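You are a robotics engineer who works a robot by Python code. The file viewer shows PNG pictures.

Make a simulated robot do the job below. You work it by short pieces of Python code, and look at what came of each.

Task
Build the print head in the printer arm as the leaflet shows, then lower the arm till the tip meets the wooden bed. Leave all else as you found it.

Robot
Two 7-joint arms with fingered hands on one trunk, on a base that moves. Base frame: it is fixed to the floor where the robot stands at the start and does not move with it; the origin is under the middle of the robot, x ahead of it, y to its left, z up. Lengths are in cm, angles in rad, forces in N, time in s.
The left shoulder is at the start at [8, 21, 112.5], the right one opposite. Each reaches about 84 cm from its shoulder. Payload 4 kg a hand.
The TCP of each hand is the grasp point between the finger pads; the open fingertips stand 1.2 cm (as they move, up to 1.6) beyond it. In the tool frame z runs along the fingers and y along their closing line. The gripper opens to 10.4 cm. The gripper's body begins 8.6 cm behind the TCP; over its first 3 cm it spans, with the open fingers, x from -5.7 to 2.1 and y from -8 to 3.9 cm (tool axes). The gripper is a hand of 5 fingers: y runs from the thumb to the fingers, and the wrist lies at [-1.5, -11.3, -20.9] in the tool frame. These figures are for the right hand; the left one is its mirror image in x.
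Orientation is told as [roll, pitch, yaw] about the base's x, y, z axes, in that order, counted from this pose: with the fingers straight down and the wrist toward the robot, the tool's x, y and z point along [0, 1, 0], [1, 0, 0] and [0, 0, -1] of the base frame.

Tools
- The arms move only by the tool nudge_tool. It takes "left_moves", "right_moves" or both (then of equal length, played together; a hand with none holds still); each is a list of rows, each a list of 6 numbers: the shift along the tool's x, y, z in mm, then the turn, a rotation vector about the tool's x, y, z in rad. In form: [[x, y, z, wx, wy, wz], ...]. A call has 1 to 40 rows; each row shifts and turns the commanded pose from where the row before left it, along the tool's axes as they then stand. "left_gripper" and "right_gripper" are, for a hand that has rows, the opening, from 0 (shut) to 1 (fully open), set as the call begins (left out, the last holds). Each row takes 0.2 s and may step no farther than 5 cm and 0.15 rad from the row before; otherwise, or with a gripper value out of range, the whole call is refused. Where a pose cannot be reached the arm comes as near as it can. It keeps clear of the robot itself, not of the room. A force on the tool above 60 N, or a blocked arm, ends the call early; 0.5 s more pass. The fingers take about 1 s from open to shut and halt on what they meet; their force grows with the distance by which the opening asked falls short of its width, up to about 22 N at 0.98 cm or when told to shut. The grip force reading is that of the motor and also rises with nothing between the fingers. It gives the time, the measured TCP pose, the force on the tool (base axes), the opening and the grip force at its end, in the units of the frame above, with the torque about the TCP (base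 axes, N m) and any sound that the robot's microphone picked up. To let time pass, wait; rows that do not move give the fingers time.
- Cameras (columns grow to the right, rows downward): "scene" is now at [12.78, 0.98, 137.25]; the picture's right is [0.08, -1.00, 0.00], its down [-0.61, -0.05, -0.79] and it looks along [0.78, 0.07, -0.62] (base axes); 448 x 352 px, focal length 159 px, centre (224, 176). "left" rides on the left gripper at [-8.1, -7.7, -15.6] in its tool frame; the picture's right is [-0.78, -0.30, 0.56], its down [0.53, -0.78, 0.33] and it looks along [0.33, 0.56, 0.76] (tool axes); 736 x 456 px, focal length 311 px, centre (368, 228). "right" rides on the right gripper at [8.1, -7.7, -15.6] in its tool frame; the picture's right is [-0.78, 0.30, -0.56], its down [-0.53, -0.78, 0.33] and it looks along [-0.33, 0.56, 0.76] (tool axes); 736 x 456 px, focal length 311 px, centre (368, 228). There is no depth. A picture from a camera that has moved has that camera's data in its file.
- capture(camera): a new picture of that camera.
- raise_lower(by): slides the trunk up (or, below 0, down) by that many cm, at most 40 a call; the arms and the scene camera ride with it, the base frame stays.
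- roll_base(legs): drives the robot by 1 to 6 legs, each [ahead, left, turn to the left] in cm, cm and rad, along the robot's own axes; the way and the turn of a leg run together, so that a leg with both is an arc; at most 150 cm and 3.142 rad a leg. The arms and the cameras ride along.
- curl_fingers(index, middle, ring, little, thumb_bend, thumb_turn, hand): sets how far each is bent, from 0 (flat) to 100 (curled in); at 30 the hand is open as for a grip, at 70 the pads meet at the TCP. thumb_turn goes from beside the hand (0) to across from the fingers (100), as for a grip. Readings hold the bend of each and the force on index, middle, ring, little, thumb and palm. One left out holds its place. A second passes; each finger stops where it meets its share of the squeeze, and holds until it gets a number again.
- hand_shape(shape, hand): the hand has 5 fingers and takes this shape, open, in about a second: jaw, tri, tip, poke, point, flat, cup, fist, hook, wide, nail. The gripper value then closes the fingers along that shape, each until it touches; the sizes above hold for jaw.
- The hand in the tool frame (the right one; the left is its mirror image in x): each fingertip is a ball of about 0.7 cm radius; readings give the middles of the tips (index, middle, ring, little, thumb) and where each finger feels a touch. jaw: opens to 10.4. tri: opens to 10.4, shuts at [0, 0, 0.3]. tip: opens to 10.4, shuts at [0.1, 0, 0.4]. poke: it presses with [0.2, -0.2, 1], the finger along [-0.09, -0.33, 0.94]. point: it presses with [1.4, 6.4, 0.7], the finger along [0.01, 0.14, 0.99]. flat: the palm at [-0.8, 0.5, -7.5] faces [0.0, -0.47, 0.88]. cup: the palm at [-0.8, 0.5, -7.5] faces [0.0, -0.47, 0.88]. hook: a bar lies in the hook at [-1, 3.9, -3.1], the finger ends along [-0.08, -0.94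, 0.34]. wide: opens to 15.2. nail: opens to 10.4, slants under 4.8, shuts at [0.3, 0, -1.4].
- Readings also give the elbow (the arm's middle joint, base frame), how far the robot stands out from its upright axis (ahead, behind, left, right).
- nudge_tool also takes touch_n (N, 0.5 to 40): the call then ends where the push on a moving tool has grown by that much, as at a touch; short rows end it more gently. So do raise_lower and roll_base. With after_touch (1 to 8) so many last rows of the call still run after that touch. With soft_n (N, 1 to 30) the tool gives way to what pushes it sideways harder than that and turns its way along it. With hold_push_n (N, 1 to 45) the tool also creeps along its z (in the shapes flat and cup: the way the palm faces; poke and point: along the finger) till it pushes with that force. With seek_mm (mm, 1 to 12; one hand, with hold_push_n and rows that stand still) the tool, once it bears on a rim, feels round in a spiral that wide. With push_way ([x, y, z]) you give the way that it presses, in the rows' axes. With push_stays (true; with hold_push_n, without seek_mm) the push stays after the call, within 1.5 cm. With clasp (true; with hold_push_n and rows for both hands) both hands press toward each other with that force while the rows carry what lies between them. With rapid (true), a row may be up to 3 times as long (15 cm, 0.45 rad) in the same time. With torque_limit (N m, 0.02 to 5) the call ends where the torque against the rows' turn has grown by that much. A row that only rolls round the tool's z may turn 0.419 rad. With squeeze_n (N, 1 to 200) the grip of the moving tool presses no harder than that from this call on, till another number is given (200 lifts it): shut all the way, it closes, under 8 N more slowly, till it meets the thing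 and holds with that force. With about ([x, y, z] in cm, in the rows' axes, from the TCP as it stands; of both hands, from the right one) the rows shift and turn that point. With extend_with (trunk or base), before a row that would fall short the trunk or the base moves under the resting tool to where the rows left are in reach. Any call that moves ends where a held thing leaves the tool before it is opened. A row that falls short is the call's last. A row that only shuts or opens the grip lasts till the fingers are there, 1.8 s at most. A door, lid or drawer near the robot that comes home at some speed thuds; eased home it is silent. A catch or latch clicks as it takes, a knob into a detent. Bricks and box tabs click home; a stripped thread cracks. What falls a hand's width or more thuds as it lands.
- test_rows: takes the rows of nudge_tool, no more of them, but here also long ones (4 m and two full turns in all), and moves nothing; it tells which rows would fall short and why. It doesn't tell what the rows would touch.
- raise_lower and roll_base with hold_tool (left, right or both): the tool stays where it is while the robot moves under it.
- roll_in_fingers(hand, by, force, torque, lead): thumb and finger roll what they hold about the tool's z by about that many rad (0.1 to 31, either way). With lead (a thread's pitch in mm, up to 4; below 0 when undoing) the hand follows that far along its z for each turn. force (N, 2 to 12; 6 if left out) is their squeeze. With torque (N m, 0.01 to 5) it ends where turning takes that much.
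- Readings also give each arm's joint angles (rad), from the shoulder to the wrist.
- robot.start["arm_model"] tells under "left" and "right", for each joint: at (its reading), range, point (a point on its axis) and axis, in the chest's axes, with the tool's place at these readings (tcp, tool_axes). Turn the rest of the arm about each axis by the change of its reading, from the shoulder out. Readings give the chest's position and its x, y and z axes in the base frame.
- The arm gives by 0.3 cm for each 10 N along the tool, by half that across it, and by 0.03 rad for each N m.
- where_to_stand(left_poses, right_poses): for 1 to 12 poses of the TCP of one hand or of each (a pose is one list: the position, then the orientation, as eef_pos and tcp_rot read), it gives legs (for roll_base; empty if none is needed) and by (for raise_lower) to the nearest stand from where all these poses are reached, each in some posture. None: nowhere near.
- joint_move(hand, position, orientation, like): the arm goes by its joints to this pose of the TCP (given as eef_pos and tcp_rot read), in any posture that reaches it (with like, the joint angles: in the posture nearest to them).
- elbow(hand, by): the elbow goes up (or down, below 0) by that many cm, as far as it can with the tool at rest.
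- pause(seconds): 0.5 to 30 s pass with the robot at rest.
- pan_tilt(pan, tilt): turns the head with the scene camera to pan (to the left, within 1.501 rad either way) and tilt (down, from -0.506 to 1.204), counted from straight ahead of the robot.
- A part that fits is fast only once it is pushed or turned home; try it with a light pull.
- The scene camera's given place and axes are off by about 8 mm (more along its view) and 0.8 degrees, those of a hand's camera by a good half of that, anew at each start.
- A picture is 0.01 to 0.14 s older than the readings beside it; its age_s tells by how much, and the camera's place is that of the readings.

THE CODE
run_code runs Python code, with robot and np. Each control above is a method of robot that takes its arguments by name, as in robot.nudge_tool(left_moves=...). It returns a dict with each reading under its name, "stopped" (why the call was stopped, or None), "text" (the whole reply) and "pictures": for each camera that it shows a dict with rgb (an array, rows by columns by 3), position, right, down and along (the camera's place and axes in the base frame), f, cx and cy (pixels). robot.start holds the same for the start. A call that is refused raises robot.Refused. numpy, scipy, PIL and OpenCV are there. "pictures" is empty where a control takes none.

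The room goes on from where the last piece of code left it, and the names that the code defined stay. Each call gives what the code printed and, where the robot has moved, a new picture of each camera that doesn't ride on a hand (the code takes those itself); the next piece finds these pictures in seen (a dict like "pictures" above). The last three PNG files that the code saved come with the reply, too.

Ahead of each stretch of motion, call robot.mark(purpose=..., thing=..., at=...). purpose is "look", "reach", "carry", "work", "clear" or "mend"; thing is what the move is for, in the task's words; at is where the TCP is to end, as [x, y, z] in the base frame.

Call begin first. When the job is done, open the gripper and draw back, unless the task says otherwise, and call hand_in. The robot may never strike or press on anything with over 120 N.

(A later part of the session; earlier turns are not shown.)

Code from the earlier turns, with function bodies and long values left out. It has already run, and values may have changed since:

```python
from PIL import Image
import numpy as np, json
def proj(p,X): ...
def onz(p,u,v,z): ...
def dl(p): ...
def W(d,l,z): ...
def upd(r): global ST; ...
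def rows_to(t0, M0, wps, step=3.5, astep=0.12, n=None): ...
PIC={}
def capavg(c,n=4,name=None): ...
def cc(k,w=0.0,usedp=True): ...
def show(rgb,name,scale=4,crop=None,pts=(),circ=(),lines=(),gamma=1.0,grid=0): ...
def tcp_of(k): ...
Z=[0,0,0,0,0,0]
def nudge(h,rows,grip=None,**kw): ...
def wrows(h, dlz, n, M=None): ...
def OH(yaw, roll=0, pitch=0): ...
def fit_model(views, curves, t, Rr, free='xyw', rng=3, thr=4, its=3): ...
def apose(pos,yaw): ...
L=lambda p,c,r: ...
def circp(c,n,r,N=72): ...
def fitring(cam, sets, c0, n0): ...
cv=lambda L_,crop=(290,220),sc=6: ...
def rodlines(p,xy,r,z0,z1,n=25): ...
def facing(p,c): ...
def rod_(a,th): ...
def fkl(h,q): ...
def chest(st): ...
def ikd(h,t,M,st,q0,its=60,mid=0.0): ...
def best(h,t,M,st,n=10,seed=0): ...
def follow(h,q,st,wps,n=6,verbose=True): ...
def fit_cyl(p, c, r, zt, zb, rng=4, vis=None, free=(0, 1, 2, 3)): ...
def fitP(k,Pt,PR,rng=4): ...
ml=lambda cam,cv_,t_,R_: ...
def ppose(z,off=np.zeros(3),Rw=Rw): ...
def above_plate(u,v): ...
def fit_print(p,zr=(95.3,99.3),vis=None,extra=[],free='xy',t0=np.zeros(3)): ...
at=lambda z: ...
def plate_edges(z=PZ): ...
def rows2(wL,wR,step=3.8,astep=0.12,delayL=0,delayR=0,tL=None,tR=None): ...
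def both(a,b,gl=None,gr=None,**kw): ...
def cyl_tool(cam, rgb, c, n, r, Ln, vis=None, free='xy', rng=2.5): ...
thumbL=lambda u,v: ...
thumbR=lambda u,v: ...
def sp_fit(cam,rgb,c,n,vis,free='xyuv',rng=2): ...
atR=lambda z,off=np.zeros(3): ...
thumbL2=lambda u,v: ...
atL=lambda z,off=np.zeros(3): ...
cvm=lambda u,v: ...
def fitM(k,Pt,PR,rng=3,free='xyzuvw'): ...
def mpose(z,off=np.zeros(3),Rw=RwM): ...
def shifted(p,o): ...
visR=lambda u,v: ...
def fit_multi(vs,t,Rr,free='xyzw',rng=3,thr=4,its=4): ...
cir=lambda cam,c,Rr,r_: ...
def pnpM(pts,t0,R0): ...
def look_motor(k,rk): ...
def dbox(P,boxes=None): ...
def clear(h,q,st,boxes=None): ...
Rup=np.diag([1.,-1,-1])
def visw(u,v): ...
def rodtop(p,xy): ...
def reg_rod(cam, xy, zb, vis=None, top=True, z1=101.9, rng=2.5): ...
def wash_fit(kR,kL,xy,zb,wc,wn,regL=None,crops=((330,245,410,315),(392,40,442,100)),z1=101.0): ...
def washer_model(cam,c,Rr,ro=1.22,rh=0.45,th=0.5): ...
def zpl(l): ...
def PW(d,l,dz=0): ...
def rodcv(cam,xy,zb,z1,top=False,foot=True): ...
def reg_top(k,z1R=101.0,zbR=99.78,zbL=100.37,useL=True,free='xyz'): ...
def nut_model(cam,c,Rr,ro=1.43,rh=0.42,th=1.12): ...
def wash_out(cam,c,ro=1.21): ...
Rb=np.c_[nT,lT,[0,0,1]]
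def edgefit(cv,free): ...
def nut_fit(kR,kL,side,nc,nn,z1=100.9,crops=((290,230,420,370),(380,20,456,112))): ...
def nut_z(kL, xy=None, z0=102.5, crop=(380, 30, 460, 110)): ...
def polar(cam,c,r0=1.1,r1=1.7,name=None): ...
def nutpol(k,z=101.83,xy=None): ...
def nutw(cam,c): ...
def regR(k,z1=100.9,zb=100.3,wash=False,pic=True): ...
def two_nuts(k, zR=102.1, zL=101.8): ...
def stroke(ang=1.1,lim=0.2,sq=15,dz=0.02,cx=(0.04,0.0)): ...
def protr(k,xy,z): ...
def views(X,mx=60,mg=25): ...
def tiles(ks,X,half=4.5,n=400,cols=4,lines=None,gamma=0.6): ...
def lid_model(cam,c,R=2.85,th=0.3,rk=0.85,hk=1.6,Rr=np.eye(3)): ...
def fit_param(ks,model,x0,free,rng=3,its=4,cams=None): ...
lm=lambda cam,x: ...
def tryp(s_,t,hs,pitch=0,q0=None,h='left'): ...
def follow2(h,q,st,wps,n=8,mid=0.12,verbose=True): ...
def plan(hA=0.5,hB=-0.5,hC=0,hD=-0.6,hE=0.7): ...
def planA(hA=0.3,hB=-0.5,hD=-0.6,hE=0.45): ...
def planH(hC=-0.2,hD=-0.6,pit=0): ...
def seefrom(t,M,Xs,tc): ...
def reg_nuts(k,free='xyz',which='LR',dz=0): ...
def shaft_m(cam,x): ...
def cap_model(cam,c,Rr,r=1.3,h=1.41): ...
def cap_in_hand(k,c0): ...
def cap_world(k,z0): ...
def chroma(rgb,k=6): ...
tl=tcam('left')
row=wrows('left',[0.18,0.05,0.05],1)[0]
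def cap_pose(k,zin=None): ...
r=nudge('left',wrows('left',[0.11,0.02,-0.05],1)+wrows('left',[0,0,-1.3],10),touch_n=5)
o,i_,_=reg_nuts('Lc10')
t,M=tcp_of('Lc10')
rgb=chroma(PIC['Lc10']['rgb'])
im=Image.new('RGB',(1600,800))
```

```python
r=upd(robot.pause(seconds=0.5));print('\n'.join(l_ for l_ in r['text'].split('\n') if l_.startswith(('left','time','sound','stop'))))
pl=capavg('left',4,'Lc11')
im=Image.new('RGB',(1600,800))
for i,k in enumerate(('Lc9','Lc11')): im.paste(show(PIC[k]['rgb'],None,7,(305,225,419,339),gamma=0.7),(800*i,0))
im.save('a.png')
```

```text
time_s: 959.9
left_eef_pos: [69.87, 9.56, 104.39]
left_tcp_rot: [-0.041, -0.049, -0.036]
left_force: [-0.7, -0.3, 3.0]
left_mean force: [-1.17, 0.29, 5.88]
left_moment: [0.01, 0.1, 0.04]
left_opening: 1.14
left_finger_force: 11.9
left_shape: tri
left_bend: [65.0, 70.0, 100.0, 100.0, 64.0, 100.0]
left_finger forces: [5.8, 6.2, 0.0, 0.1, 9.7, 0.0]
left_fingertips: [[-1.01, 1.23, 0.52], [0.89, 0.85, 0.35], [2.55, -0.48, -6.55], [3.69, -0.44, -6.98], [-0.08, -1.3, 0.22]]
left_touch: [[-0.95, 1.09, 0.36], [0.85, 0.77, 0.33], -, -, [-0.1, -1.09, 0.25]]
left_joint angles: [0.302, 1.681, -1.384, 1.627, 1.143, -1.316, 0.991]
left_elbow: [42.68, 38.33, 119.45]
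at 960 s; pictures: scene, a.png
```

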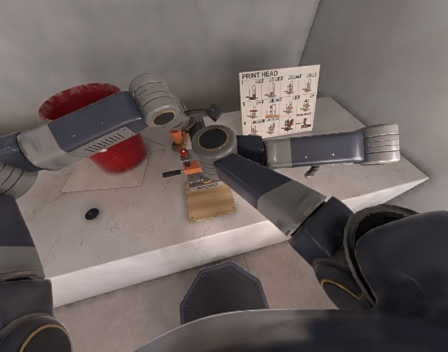

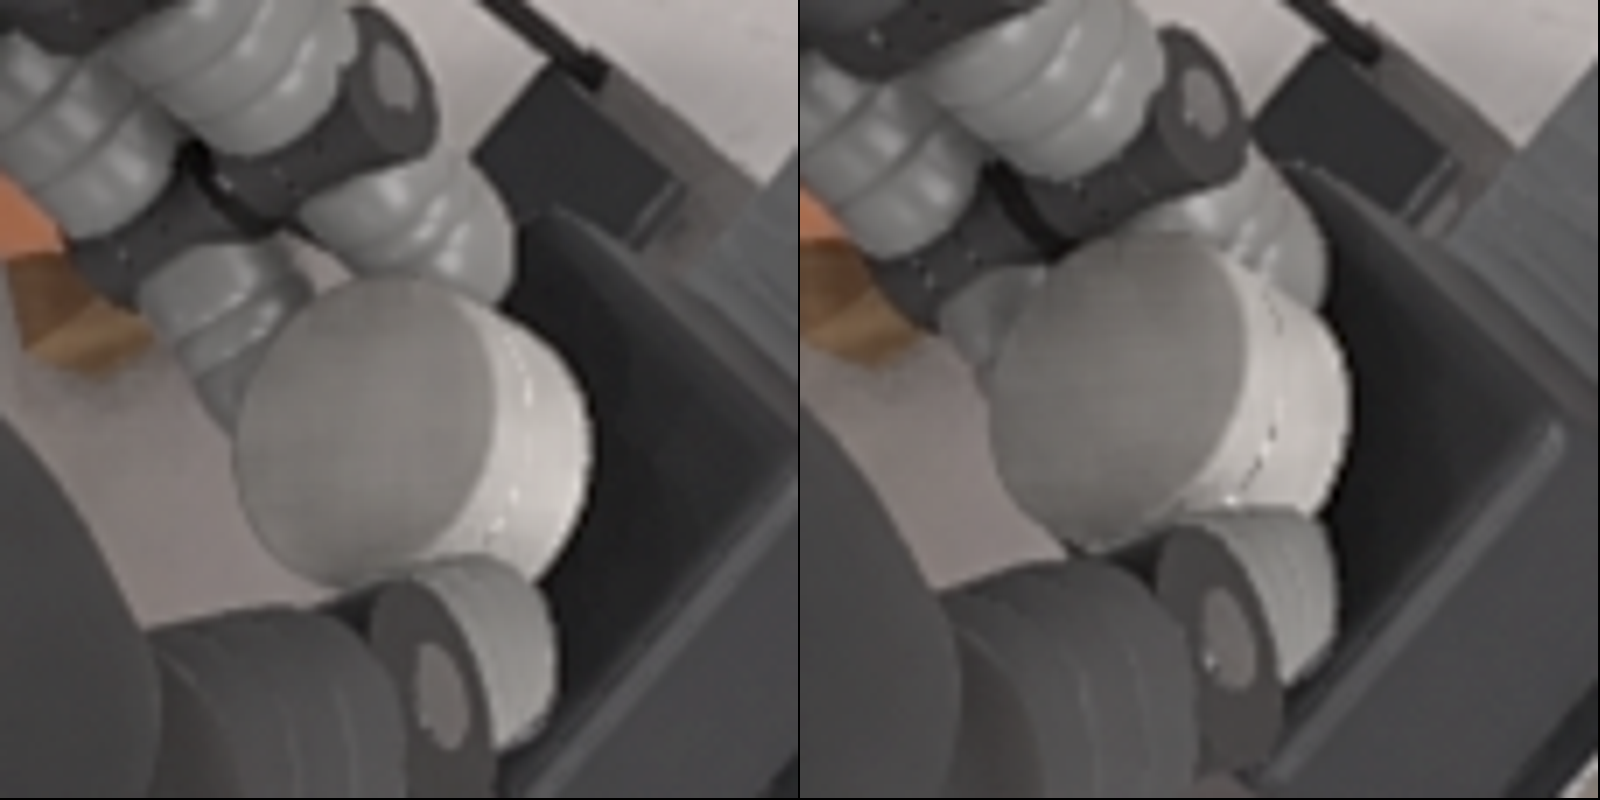

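```python
r=nudge('left',wrows('left',[0,0,0.2],1)+[Z,Z,Z],grip=0,squeeze_n=4)
print(r['left_finger forces'],r.get('left_touch'),r['left_fingertips'])
def cap_pose(k,c0=None,pic=True):
    o,i_,_=reg_nuts(k);t,M=tcp_of(k);rgb=chroma(PIC[k]['rgb']);bst=None
    for z0 in (105.0,105.3,105.6,105.9,106.2):
        c0=M.T@(W(20.52,-15.62,z0)+o-t);R0=M.T
        res=fit_model([(tl,rgb,None)],cap_model(tl,c0,R0,r=1.32),c0,R0,free='xyzuv',rng=3,its=6,thr=3)
        if bst is None or res[3]-60*res[2]>bst[0][3]-60*bst[0][2]: bst=(res,c0,R0)
    res,c0,R0=bst;c=res[0];n=-res[1][:,2]
    top=t-o+M@c;cw=t-o+M@tl['position'];v=top-cw;s=np.dot((W(20.52,-15.62,0)-cw)[:2],v[:2])/np.dot(v[:2],v[:2])
    print(k,'in hand',c.round(2),n.round(3),res[2:4],'top',dl(top),'bottom',dl(top+1.41*M@n),'axis',((M@n)@Rb).round(3),'top if on the shaft',dl(cw+s*v))
    u=proj(tl,c[None])[0]
    if pic: show(PIC[k]['rgb'],'a.png',7,(int(u[0])-50,int(u[1])-55,int(u[0])+80,int(u[1])+65),gamma=0.8,lines=ml(tl,cap_model(tl,c0,R0,r=1.32),res[0],res[1]))
pl=capavg('left',4,'Lc12');cap_pose('Lc11');cap_pose('Lc12')
```

```text
left stop:  | dlz [ 20.67 -15.39 104.63] rot [-0.041, -0.049, -0.394] F [-0.1, -0.7, 4.3] M [-0.07, 0.06, 0.0] open 1.03 grip 4.3 t 961.1
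   left_mean force : [-1.18, -1.1, 2.2]
[0.0, 0.0, 0.0, 0.1, 0.0, 0.0] None [[-1.09, 1.1, 0.54], [0.94, 1.03, 0.33], [2.5, -0.56, -6.39], [3.67, -0.57, -6.96], [-0.11, -1.52, 0.38]]
Lc11 in hand [-0.26  0.22 -1.23] [ 0.07 -0.11  0.99] (0.2, 76) top [ 20.66 -15.69 105.71] bottom [ 20.59 -15.63 104.31] axis [-0.05  0.04 -1.  ] top if on the shaft [ 20.56 -15.73 105.85]
Lc12 in hand [-0.16  0.08 -0.97] [ 0.03 -0.07  1.  ] (0.13, 77) top [ 20.66 -15.63 105.56] bottom [ 20.62 -15.63 104.15] axis [-0.02 -0.   -1.  ] top if on the shaft [ 20.54 -15.67 105.71]
at 961 s; pictures: scene, a.png
```

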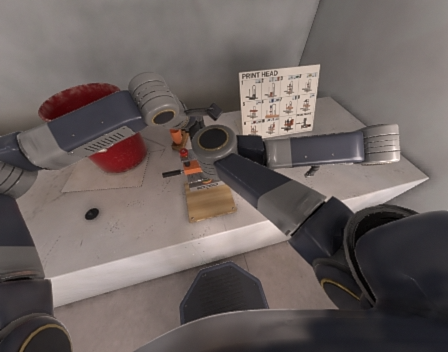

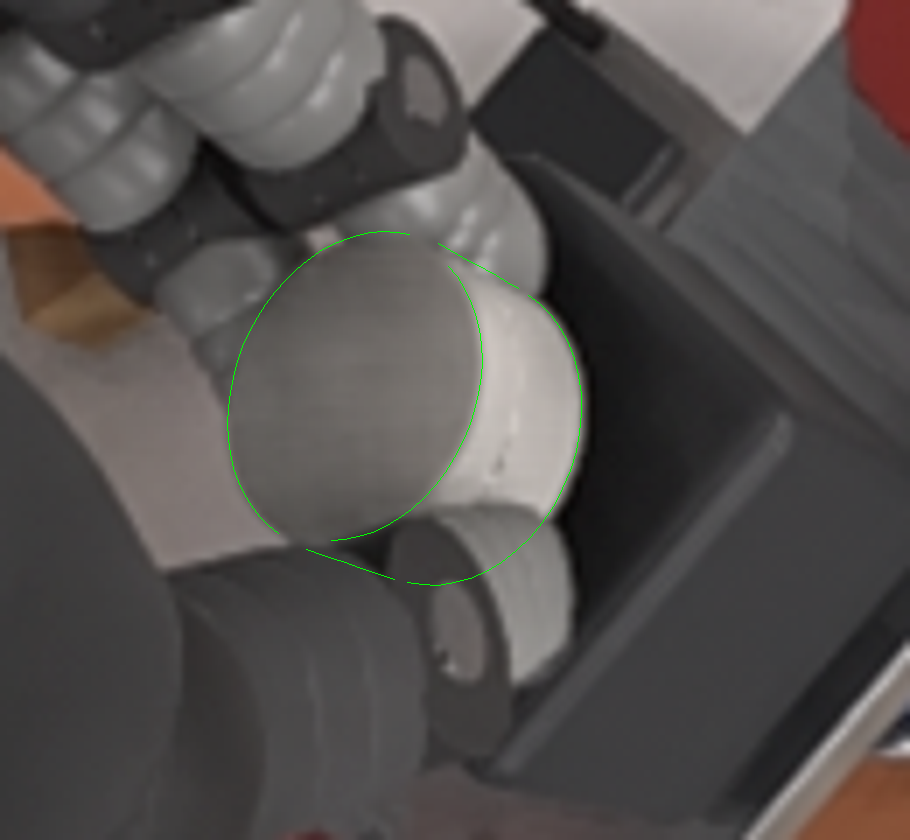

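```python
r=nudge('left',[Z,Z,Z],grip=0.38)
pl=capavg('left',4,'Lc13');cap_pose('Lc13');print(r.get('sound'),r['left_finger forces'])
```

```text
left stop:  | dlz [ 20.61 -15.4  104.43] rot [-0.039, -0.051, -0.394] F [0.0, 0.4, -0.1] M [0.0, -0.01, 0.0] open 3.93 grip 0.1 t 965.3
   left_mean force : [-0.01, -0.11, 0.85]
Lc13 in hand [-0.23  0.03 -0.78] [ 0.02 -0.06  1.  ] (0.13, 82) top [ 20.61 -15.65 105.32] bottom [ 20.58 -15.67 103.91] axis [-0.02 -0.02 -1.  ] top if on the shaft [ 20.54 -15.67 105.41]
None [0.0, 0.0, 0.0, 0.0, 0.0, 0.0]
at 965 s; pictures: scene, a.png
```

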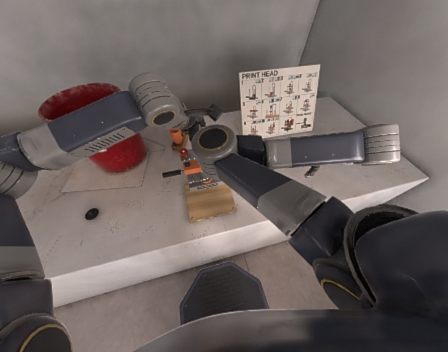

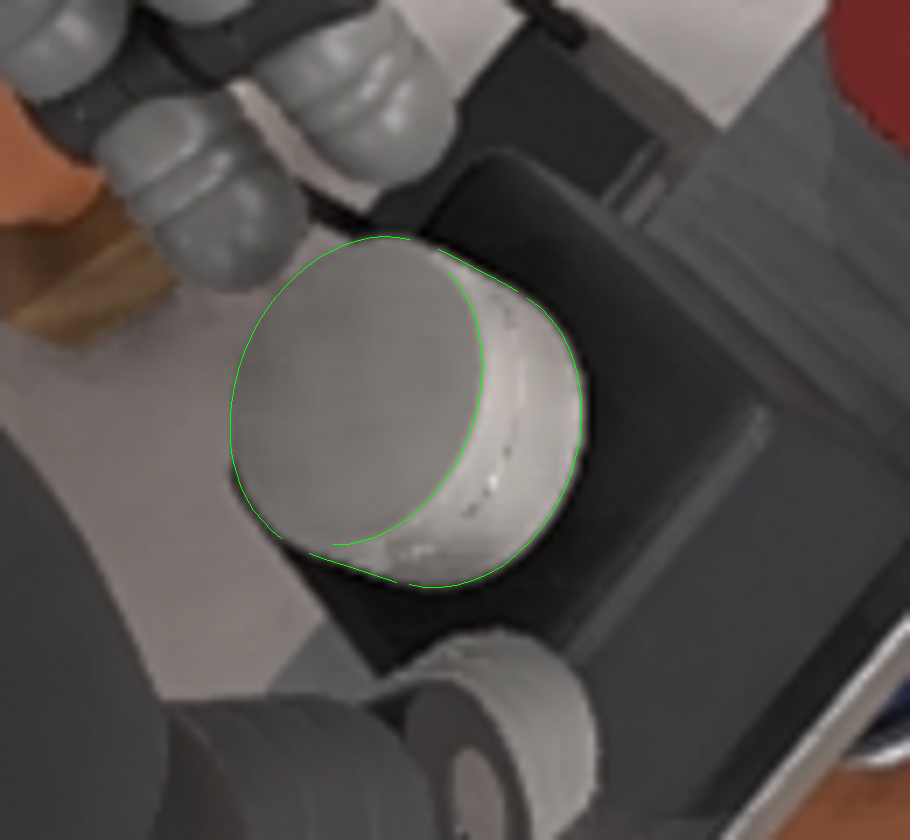

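```python
o,i_,_=reg_nuts('Lc13');t,M=tcp_of('Lc13');MB=OH(-0.4)
tg=W(20.52,-15.64,106.9)+o-MB@np.array([0,0.17,0])
robot.mark(purpose='work',thing='white cap',at=[float(x) for x in W(20.4,-15.6,106.3)])
r=nudge('left',rows_to(t,M,[(t+[0,0,1.2],M),(tg,MB)],1.3,0.1))
r=nudge('left',[Z],grip=0,squeeze_n=5)
r=nudge('left',wrows('left',[0,0,-1.5],10),touch_n=14)
print(r['left_finger forces'],r.get('left_touch'),r['left_fingertips'],r.get('sound'))
pl=capavg('left',4,'Lc14');o,i_,ln=reg_nuts('Lc14');print((o@Rb).round(2),i_);cam=shifted(cc('Lc14',0.3),o)
c0=W(20.54,-15.66,105.4);cv_=cap_model(cam,c0,np.eye(3),r=1.32)
res=fit_model([(cam,cam['rgb'],None)],cv_[1:3],c0,np.eye(3),free='z',rng=4,its=5);print(dl(res[0]),res[2:])
show(pl['rgb'],'a.png',7,(325,235,455,355),gamma=0.8,lines=ml(cam,cv_,res[0],res[1]))
```

```text
left stop:  | dlz [ 20.48 -15.58 106.83] rot [0.001, -0.004, -0.402] F [1.1, 0.0, -0.1] M [0.03, 0.0, -0.02] open 3.93 grip 0.0 t 966.1
left stop:  | dlz [ 20.37 -15.49 106.75] rot [0.0, -0.004, -0.4] F [0.0, 0.5, 0.7] M [0.01, -0.05, 0.02] open 0.0 grip 5.3 t 968.2
   left_mean force : [-0.02, -0.1, 0.05]
left stop:  | dlz [ 20.21 -15.62 105.98] rot [-0.002, -0.008, -0.399] F [-1.4, 0.9, 14.4] M [0.0, 0.09, 0.02] open 0.0 grip 4.9 t 970.6
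   left_touch : [None, None, None, None, [-0.21, -0.49, 0.92]]
   heard : snap
[0.0, 0.0, 0.0, 0.1, 14.2, 0.1] [None, None, None, None, [-0.21, -0.49, 0.92]] [[-0.84, 0.56, 0.42], [0.9, 0.39, 0.35], [2.43, -0.52, -6.46], [3.67, -0.57, -6.92], [-0.01, -0.44, 0.22]] None
[-0.08  0.06  0.02] (0.26, 166, [0.006, 0.008, 0.015])
[ 20.54 -15.66 105.25] (0.25, 46, [0.01])
at 971 s; pictures: scene, a.png
```

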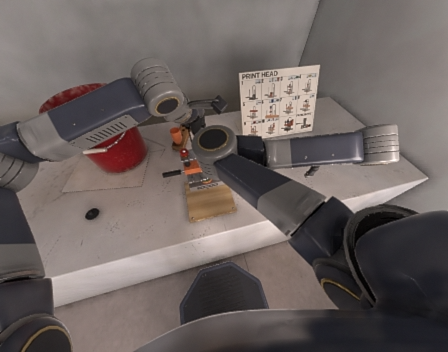

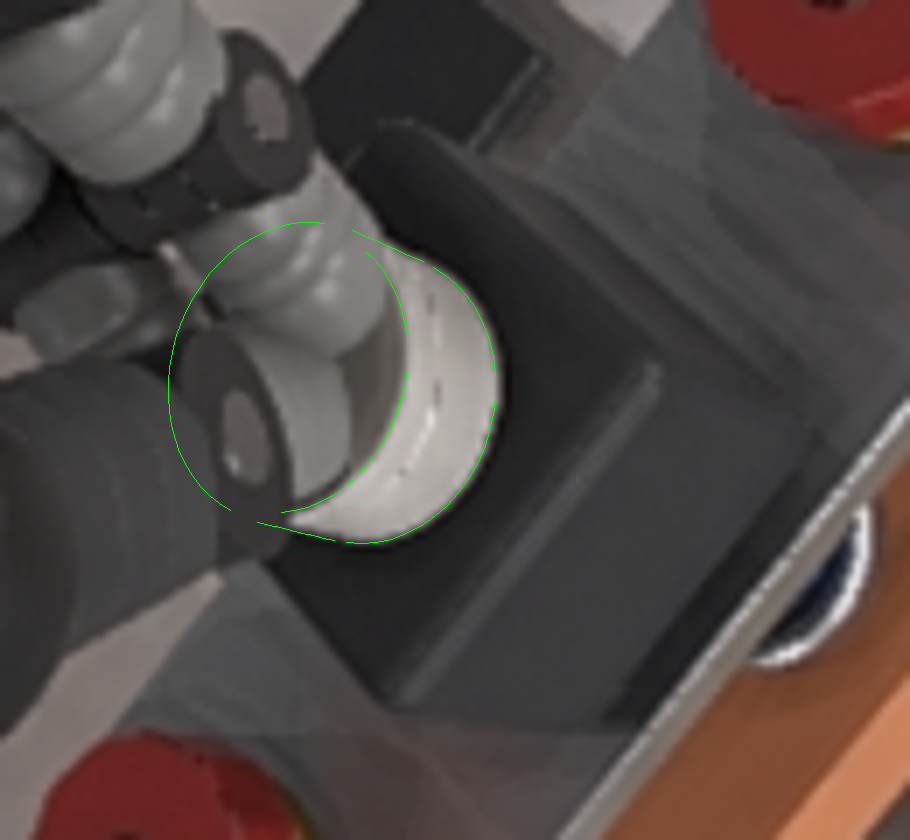

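```python
X=W(20.52,-15.625,95.5);vs=views(X,32,40);print([(v[0],v[1],v[3]) for v in vs])
tiles([k for k in ('RO7','RO8','RB3','RB4','RB5','RB6','LC4','LC5','LC6','LC7','LS2','LS3') if k in PIC],X,half=4.5,gamma=0.8).save('a.png')
```

```text
[(12, 'RP3', 16), (12, 'RP4', 16), (12, 'RQ5', 20), (13, 'RQ4', 29), (14, 'RH7', 37), (15, 'RP5', 37), (16, 'LY15', 45), (16, 'RO7', 38), (17, 'RQ6', 46), (17, 'LY14', 48), (18, 'RP2', 49), (18, 'RB5', 54), (18, 'RS3', 60), (19, 'LA12', 46), (19, 'LS3', 60), (20, 'RH8', 53), (20, 'LC6', 56), (21, 'RO5', 55), (21, 'RO6', 54), (21, 'RB4', 60), (21, 'LC5', 60), (21, 'Rw1g', 66), (21, 'Rn1j', 75), (21, 'Rn1k', 75), (21, 'Rn1l', 75), (21, 'Rn1m', 77), (21, 'Rn1o', 74), (23, 'LC4', 61), (23, 'Rw2i', 56), (23, 'Rw1d', 68), (23, 'Rw1e', 67), (23, 'Rw1f', 67), (23, 'Rn1f', 64), (23, 'Rn1g', 64), (23, 'Rn1n', 64), (24, 'RO4', 59), (24, 'RO8', 60), (24, 'RM8', 62), (24, 'Rw2g', 57), (24, 'Rw2h', 58), (24, 'Rw1h', 69), (24, 'Rn1d', 67), (24, 'Rn1e', 66), (24, 'Rn1i', 64), (25, 'RH6', 63), (25, 'Rw2f', 58), (25, 'Rn2f', 57), (25, 'Rn2g', 56), (25, 'Rn2h', 56), (25, 'Rn2l', 53), (25, 'Rn2m', 55), (26, 'LA11', 59), (26, 'RB6', 66), (26, 'LC7', 64), (26, 'RS2', 67), (26, 'LS2', 67), (26, 'RM4', 66), (26, 'RM5', 66), (26, 'RM6', 67), (26, 'RM7', 67), (26, 'Rw2j', 60), (26, 'Rn2e', 58), (26, 'Rn2i', 58), (26, 'Rn2j', 58), (26, 'Rn1h', 55), (26, 'Rn1p', 78), (26, 'Lc10', 65), (26, 'Lc11', 65), (26, 'Lc12', 65), (26, 'Lc13', 65), (27, 'RP1', 34), (27, 'RH5', 66), (27, 'LA13', 60), (27, 'LY16', 65), (27, 'RM3', 67), (27, 'Rn2d', 58), (27, 'Lc7', 65), (27, 'Lc8', 64), (27, 'Lc9', 66), (28, 'Lc5', 66), (28, 'Lc6', 65), (28, 'Lc14', 66), (29, 'LA', 57), (29, 'RM9', 67), (29, 'Rn2n', 62), (29, 'Lc4', 67)]
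Traceback (most recent call last):
  File "code287", line 2, in <module>
    tiles([k for k in ('RO7','RO8','RB3','RB4','RB5','RB6','LC4','LC5','LC6','LC7','LS2','LS3') if k in PIC],X,half=4.5,gamma=0.8).save('a.png')
    ~~~~~^^^^^^^^^^^^^^^^^^^^^^^^^^^^^^^^^^^^^^^^^^^^^^^^^^^^^^^^^^^^^^^^^^^^^^^^^^^^^^^^^^^^^^^^^^^^^^^^^^^^^^^^^^^^^^^^^^^^^^^^^
  File "code261", line 17, in tiles
    a=show(cam['rgb'],None,n/(2*h),(int(u[0])-h,int(u[1])-h,int(u[0])+h,int(u[1])+h),gamma=gamma,lines=lines(cam) if lines else ())
  File "code34", line 13, in show
    if crop is not None: crop=[int(c) for c in crop];im=im.crop(crop);x0,y0=crop[:2]
                                                        ~~~~~~~^^^^^^
ValueError: Coordinate 'right' is less than 'left'
at 971 s; pictures: none, as the robot has not moved
```

```python
tiles(['RO7','RO8','RB4','RB5','RB6','LC4','LC5','LC6','LC7','LS3','RS3','RM3'],X,half=4.5,gamma=0.8).save('a.png')
tiles(['LM0','LM3','LM6','LM7','Lw2f','Ln2h','Ln2n','Rn1h'],W(20.52,-15.625,96),half=5,gamma=0.8).save('b.png')
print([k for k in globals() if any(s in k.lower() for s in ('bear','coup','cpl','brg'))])
```

```text
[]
at 971 s; pictures: a.png, b.png
```

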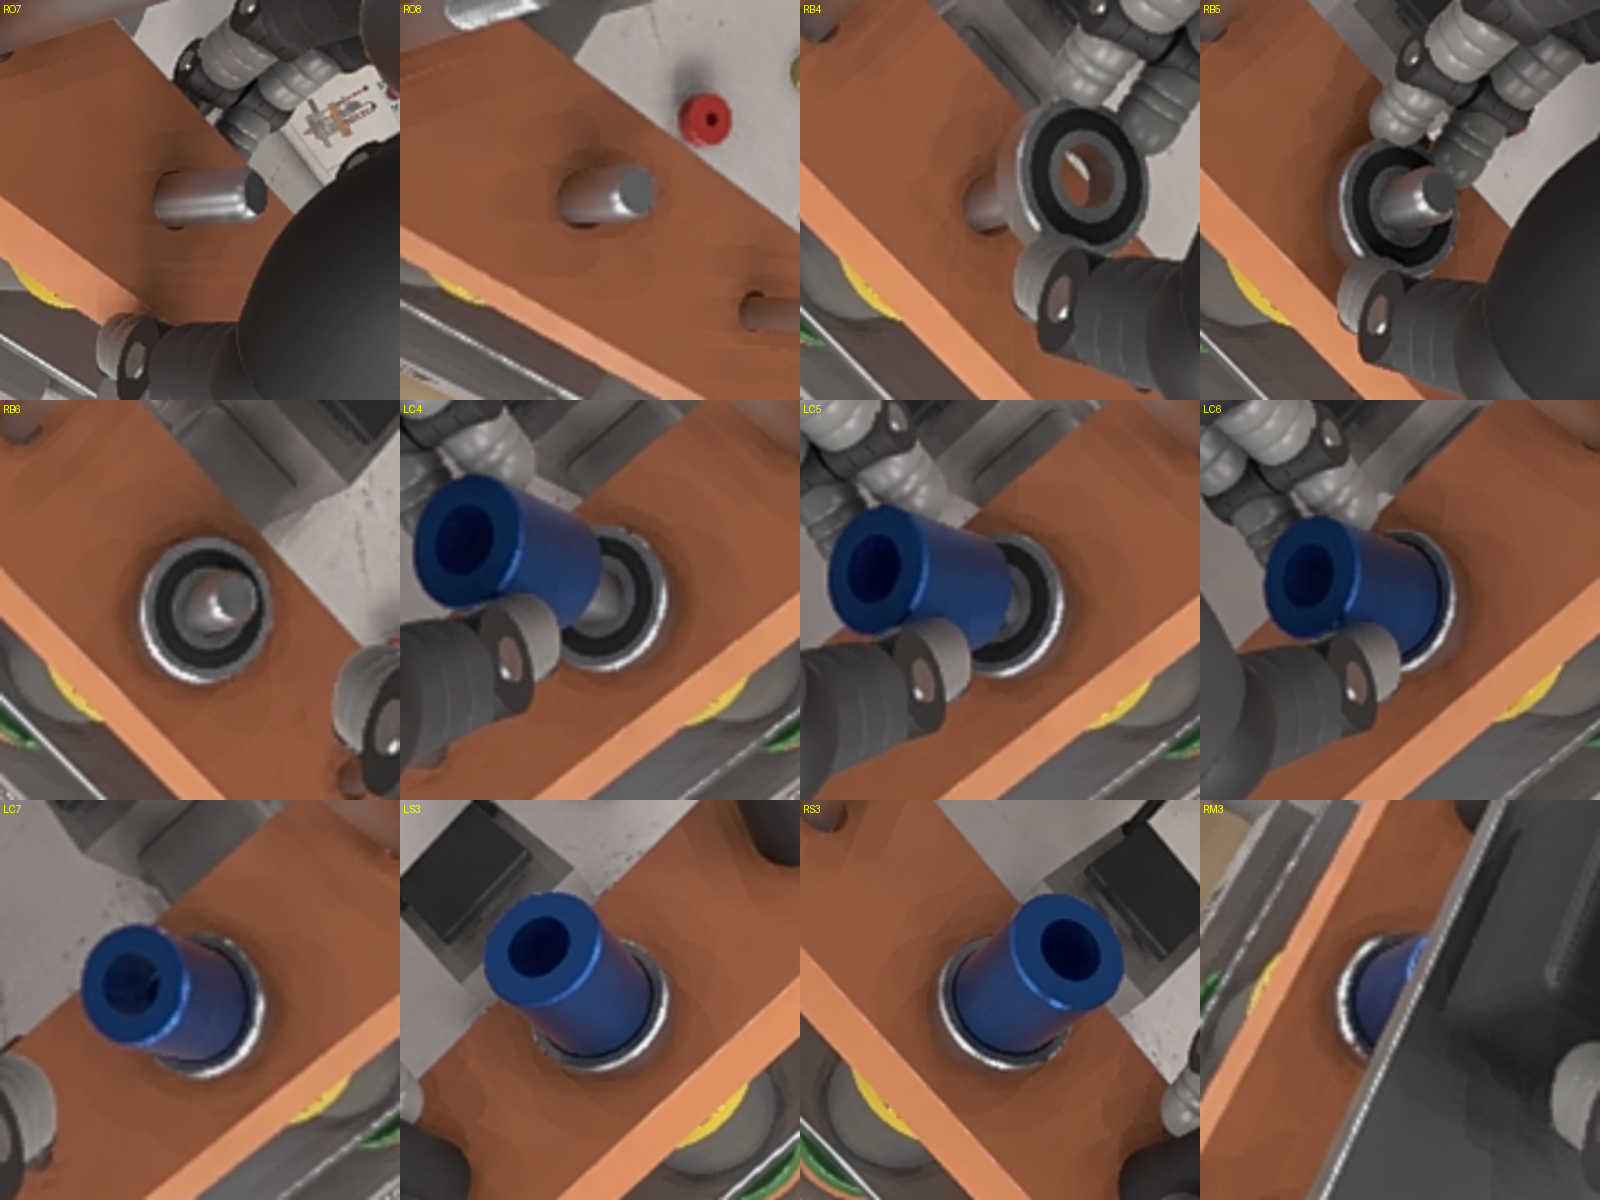

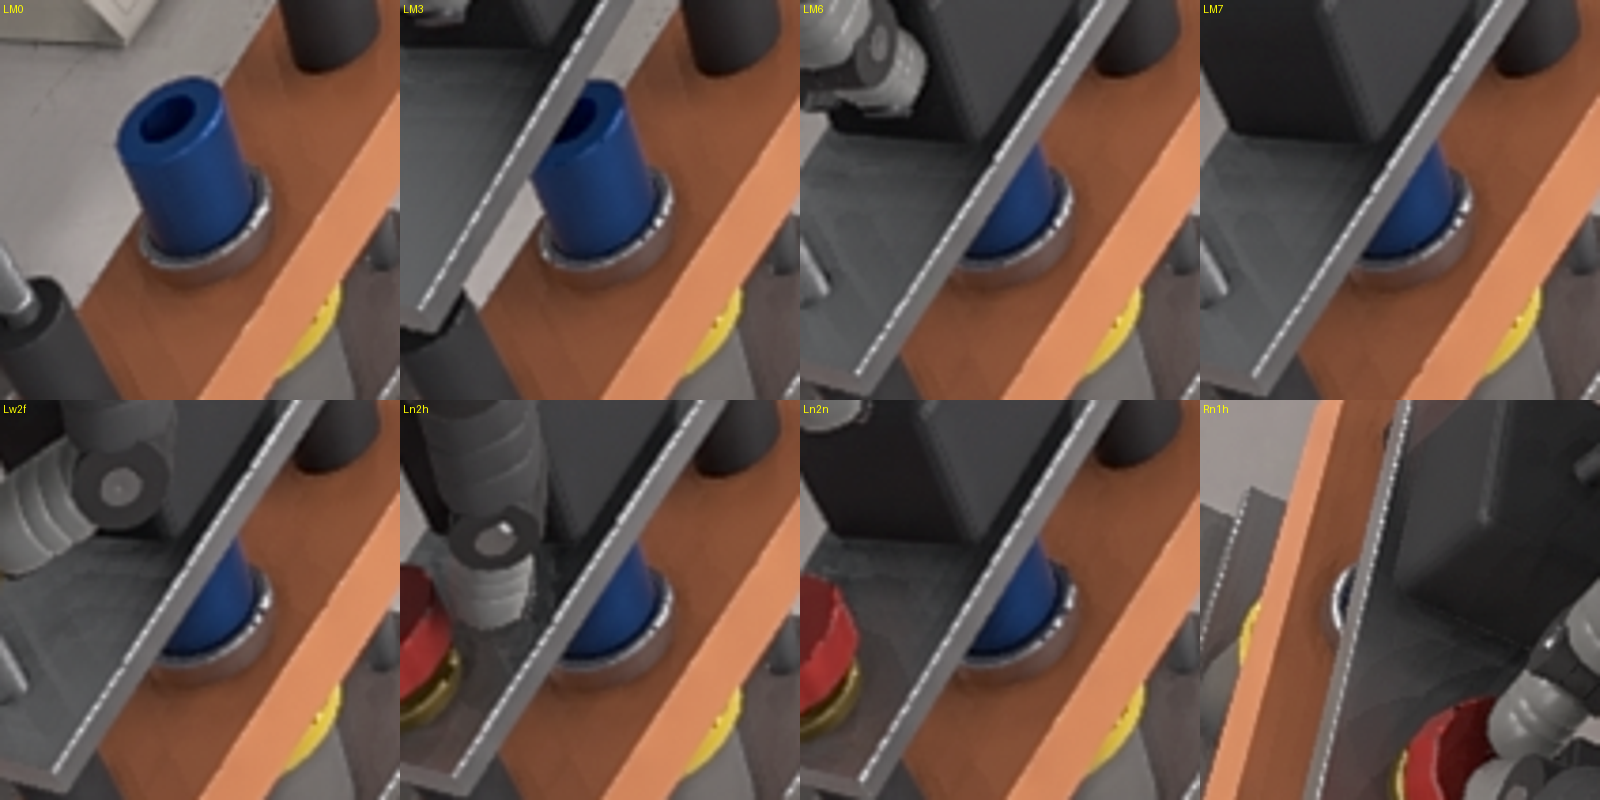

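```python
robot.mark(purpose='clear',thing='white cap',at=[float(x) for x in W(20.3,-15.6,110)])
r=nudge('left',wrows('left',[0,0,1.6],2))
r=nudge('left',wrows('left',[0,0,2.6],2),grip=0.78)
pl=capavg('left',4,'Lc15');cap_pose('Lc15');print(r['left_fingertips'])
show(pl['rgb'],'b.png',2.2,None,gamma=0.8)
```

```text
left stop:  | dlz [ 20.4  -15.55 106.91] rot [0.001, -0.003, -0.4] F [0.5, -0.9, 1.2] M [-0.02, 0.0, -0.02] open 0.0 grip 5.1 t 971.6
left stop:  | dlz [ 20.33 -15.48 109.58] rot [0.001, -0.003, -0.4] F [0.5, -0.1, 1.0] M [-0.01, 0.0, 0.0] open 7.94 grip 0.2 t 972.5
Lc15 in hand [0.03 0.33 4.35] [-0.03 -0.    1.  ] (0.12, 87) top [ 20.58 -15.65 105.24] bottom [ 20.56 -15.69 103.83] axis [-0.01 -0.03 -1.  ] top if on the shaft [ 20.54 -15.67 105.32]
[[-0.88, 4.55, 0.41], [0.91, 4.69, 0.35], [2.49, -0.79, -5.59], [3.6, -0.85, -6.15], [0.0, -4.83, 0.31]]
at 973 s; pictures: scene, a.png, b.png
```

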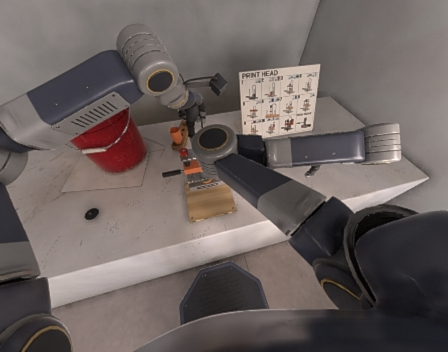

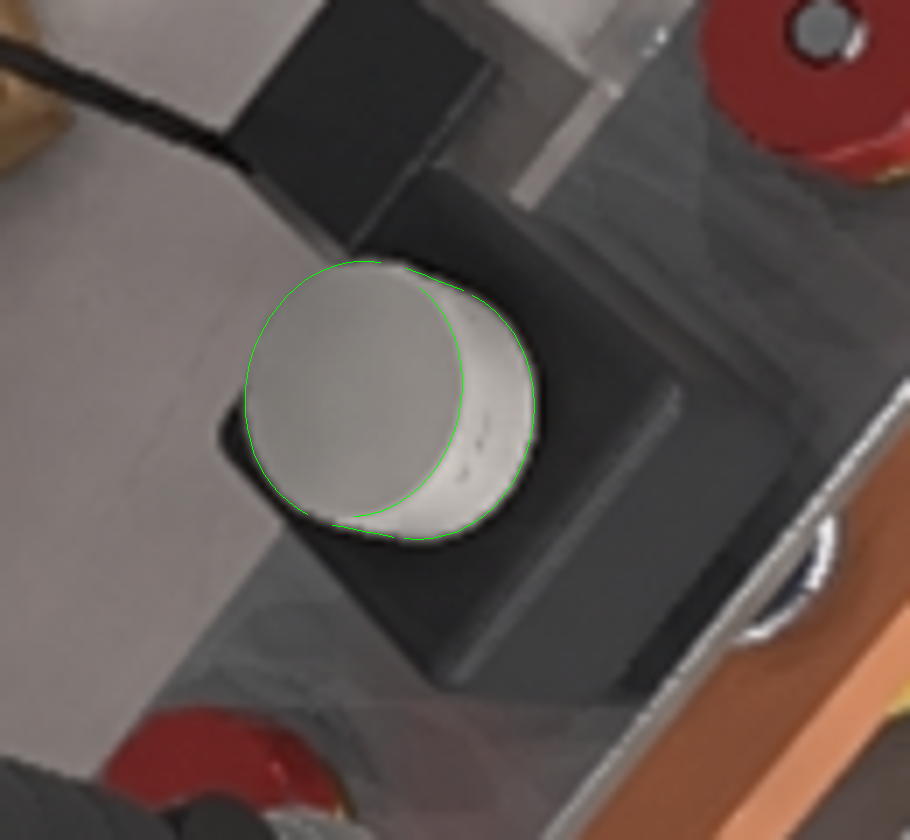

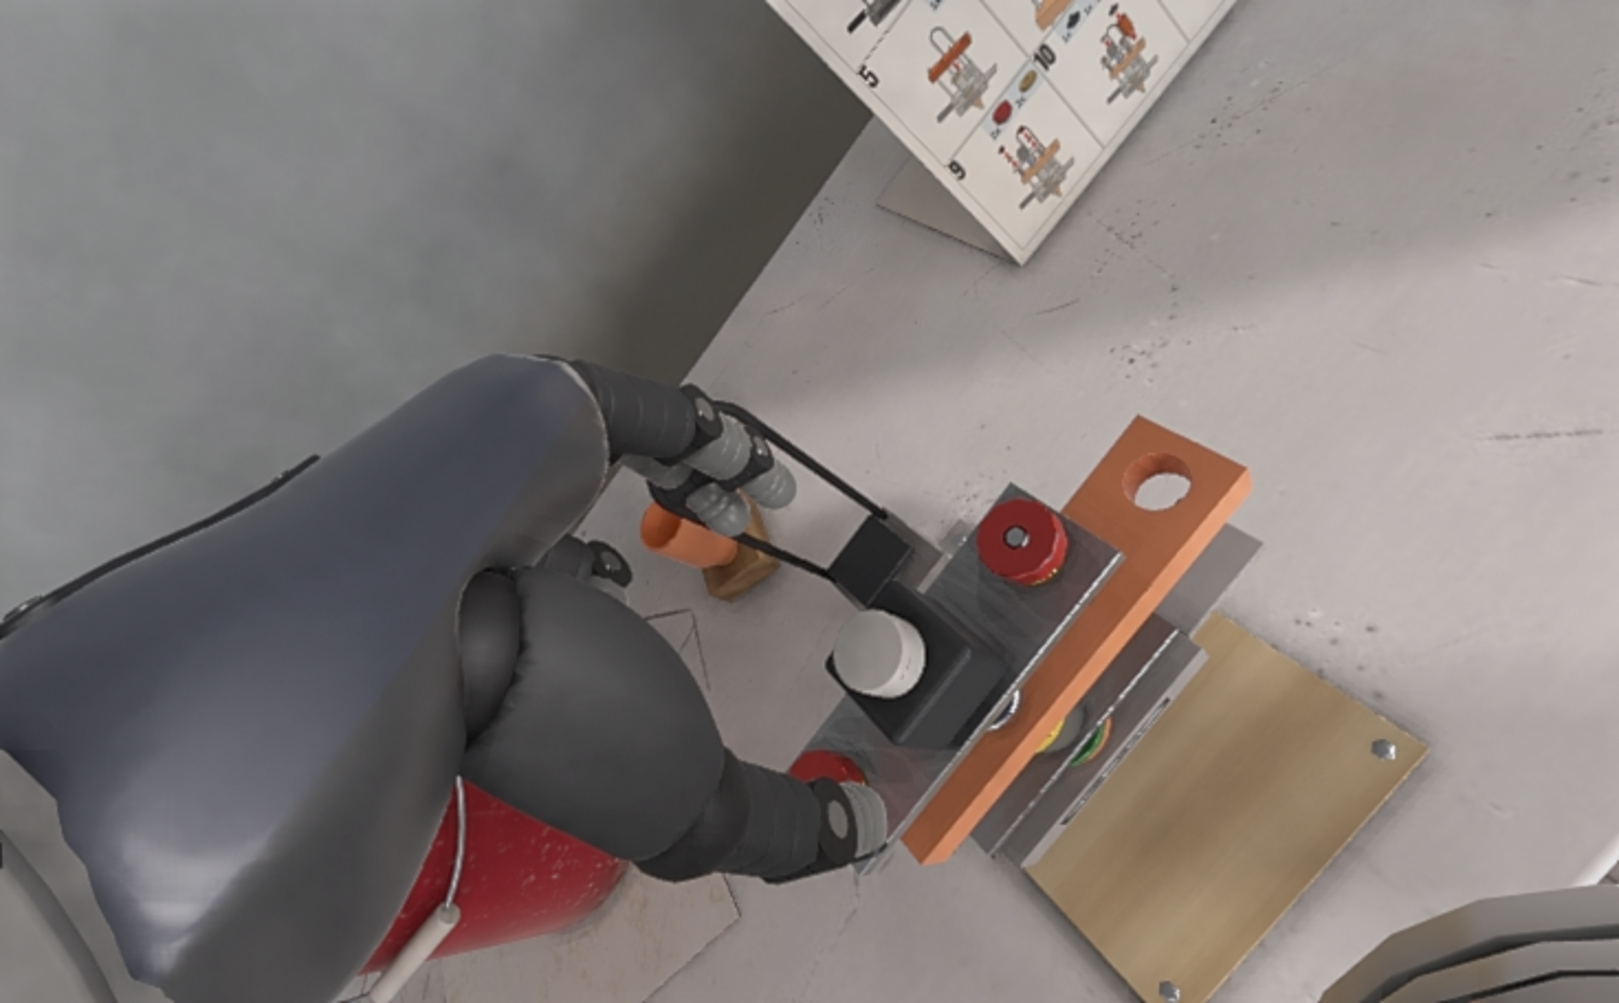

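```python
tiles(['LM0','LS3','RS3','LC7'],W(20.52,-15.625,96.3),half=3,n=800,cols=2,gamma=0.6).save('a.png')
im=Image.new('RGB',(1600,800))
for i,k in enumerate(('LC1','RB1')):
    im.paste(show(PIC[k]['rgb'],None,6,(303,220,436,353),gamma=0.7),(800*i,0))
im.save('b.png')
```

```text
at 973 s; pictures: a.png, b.png
```

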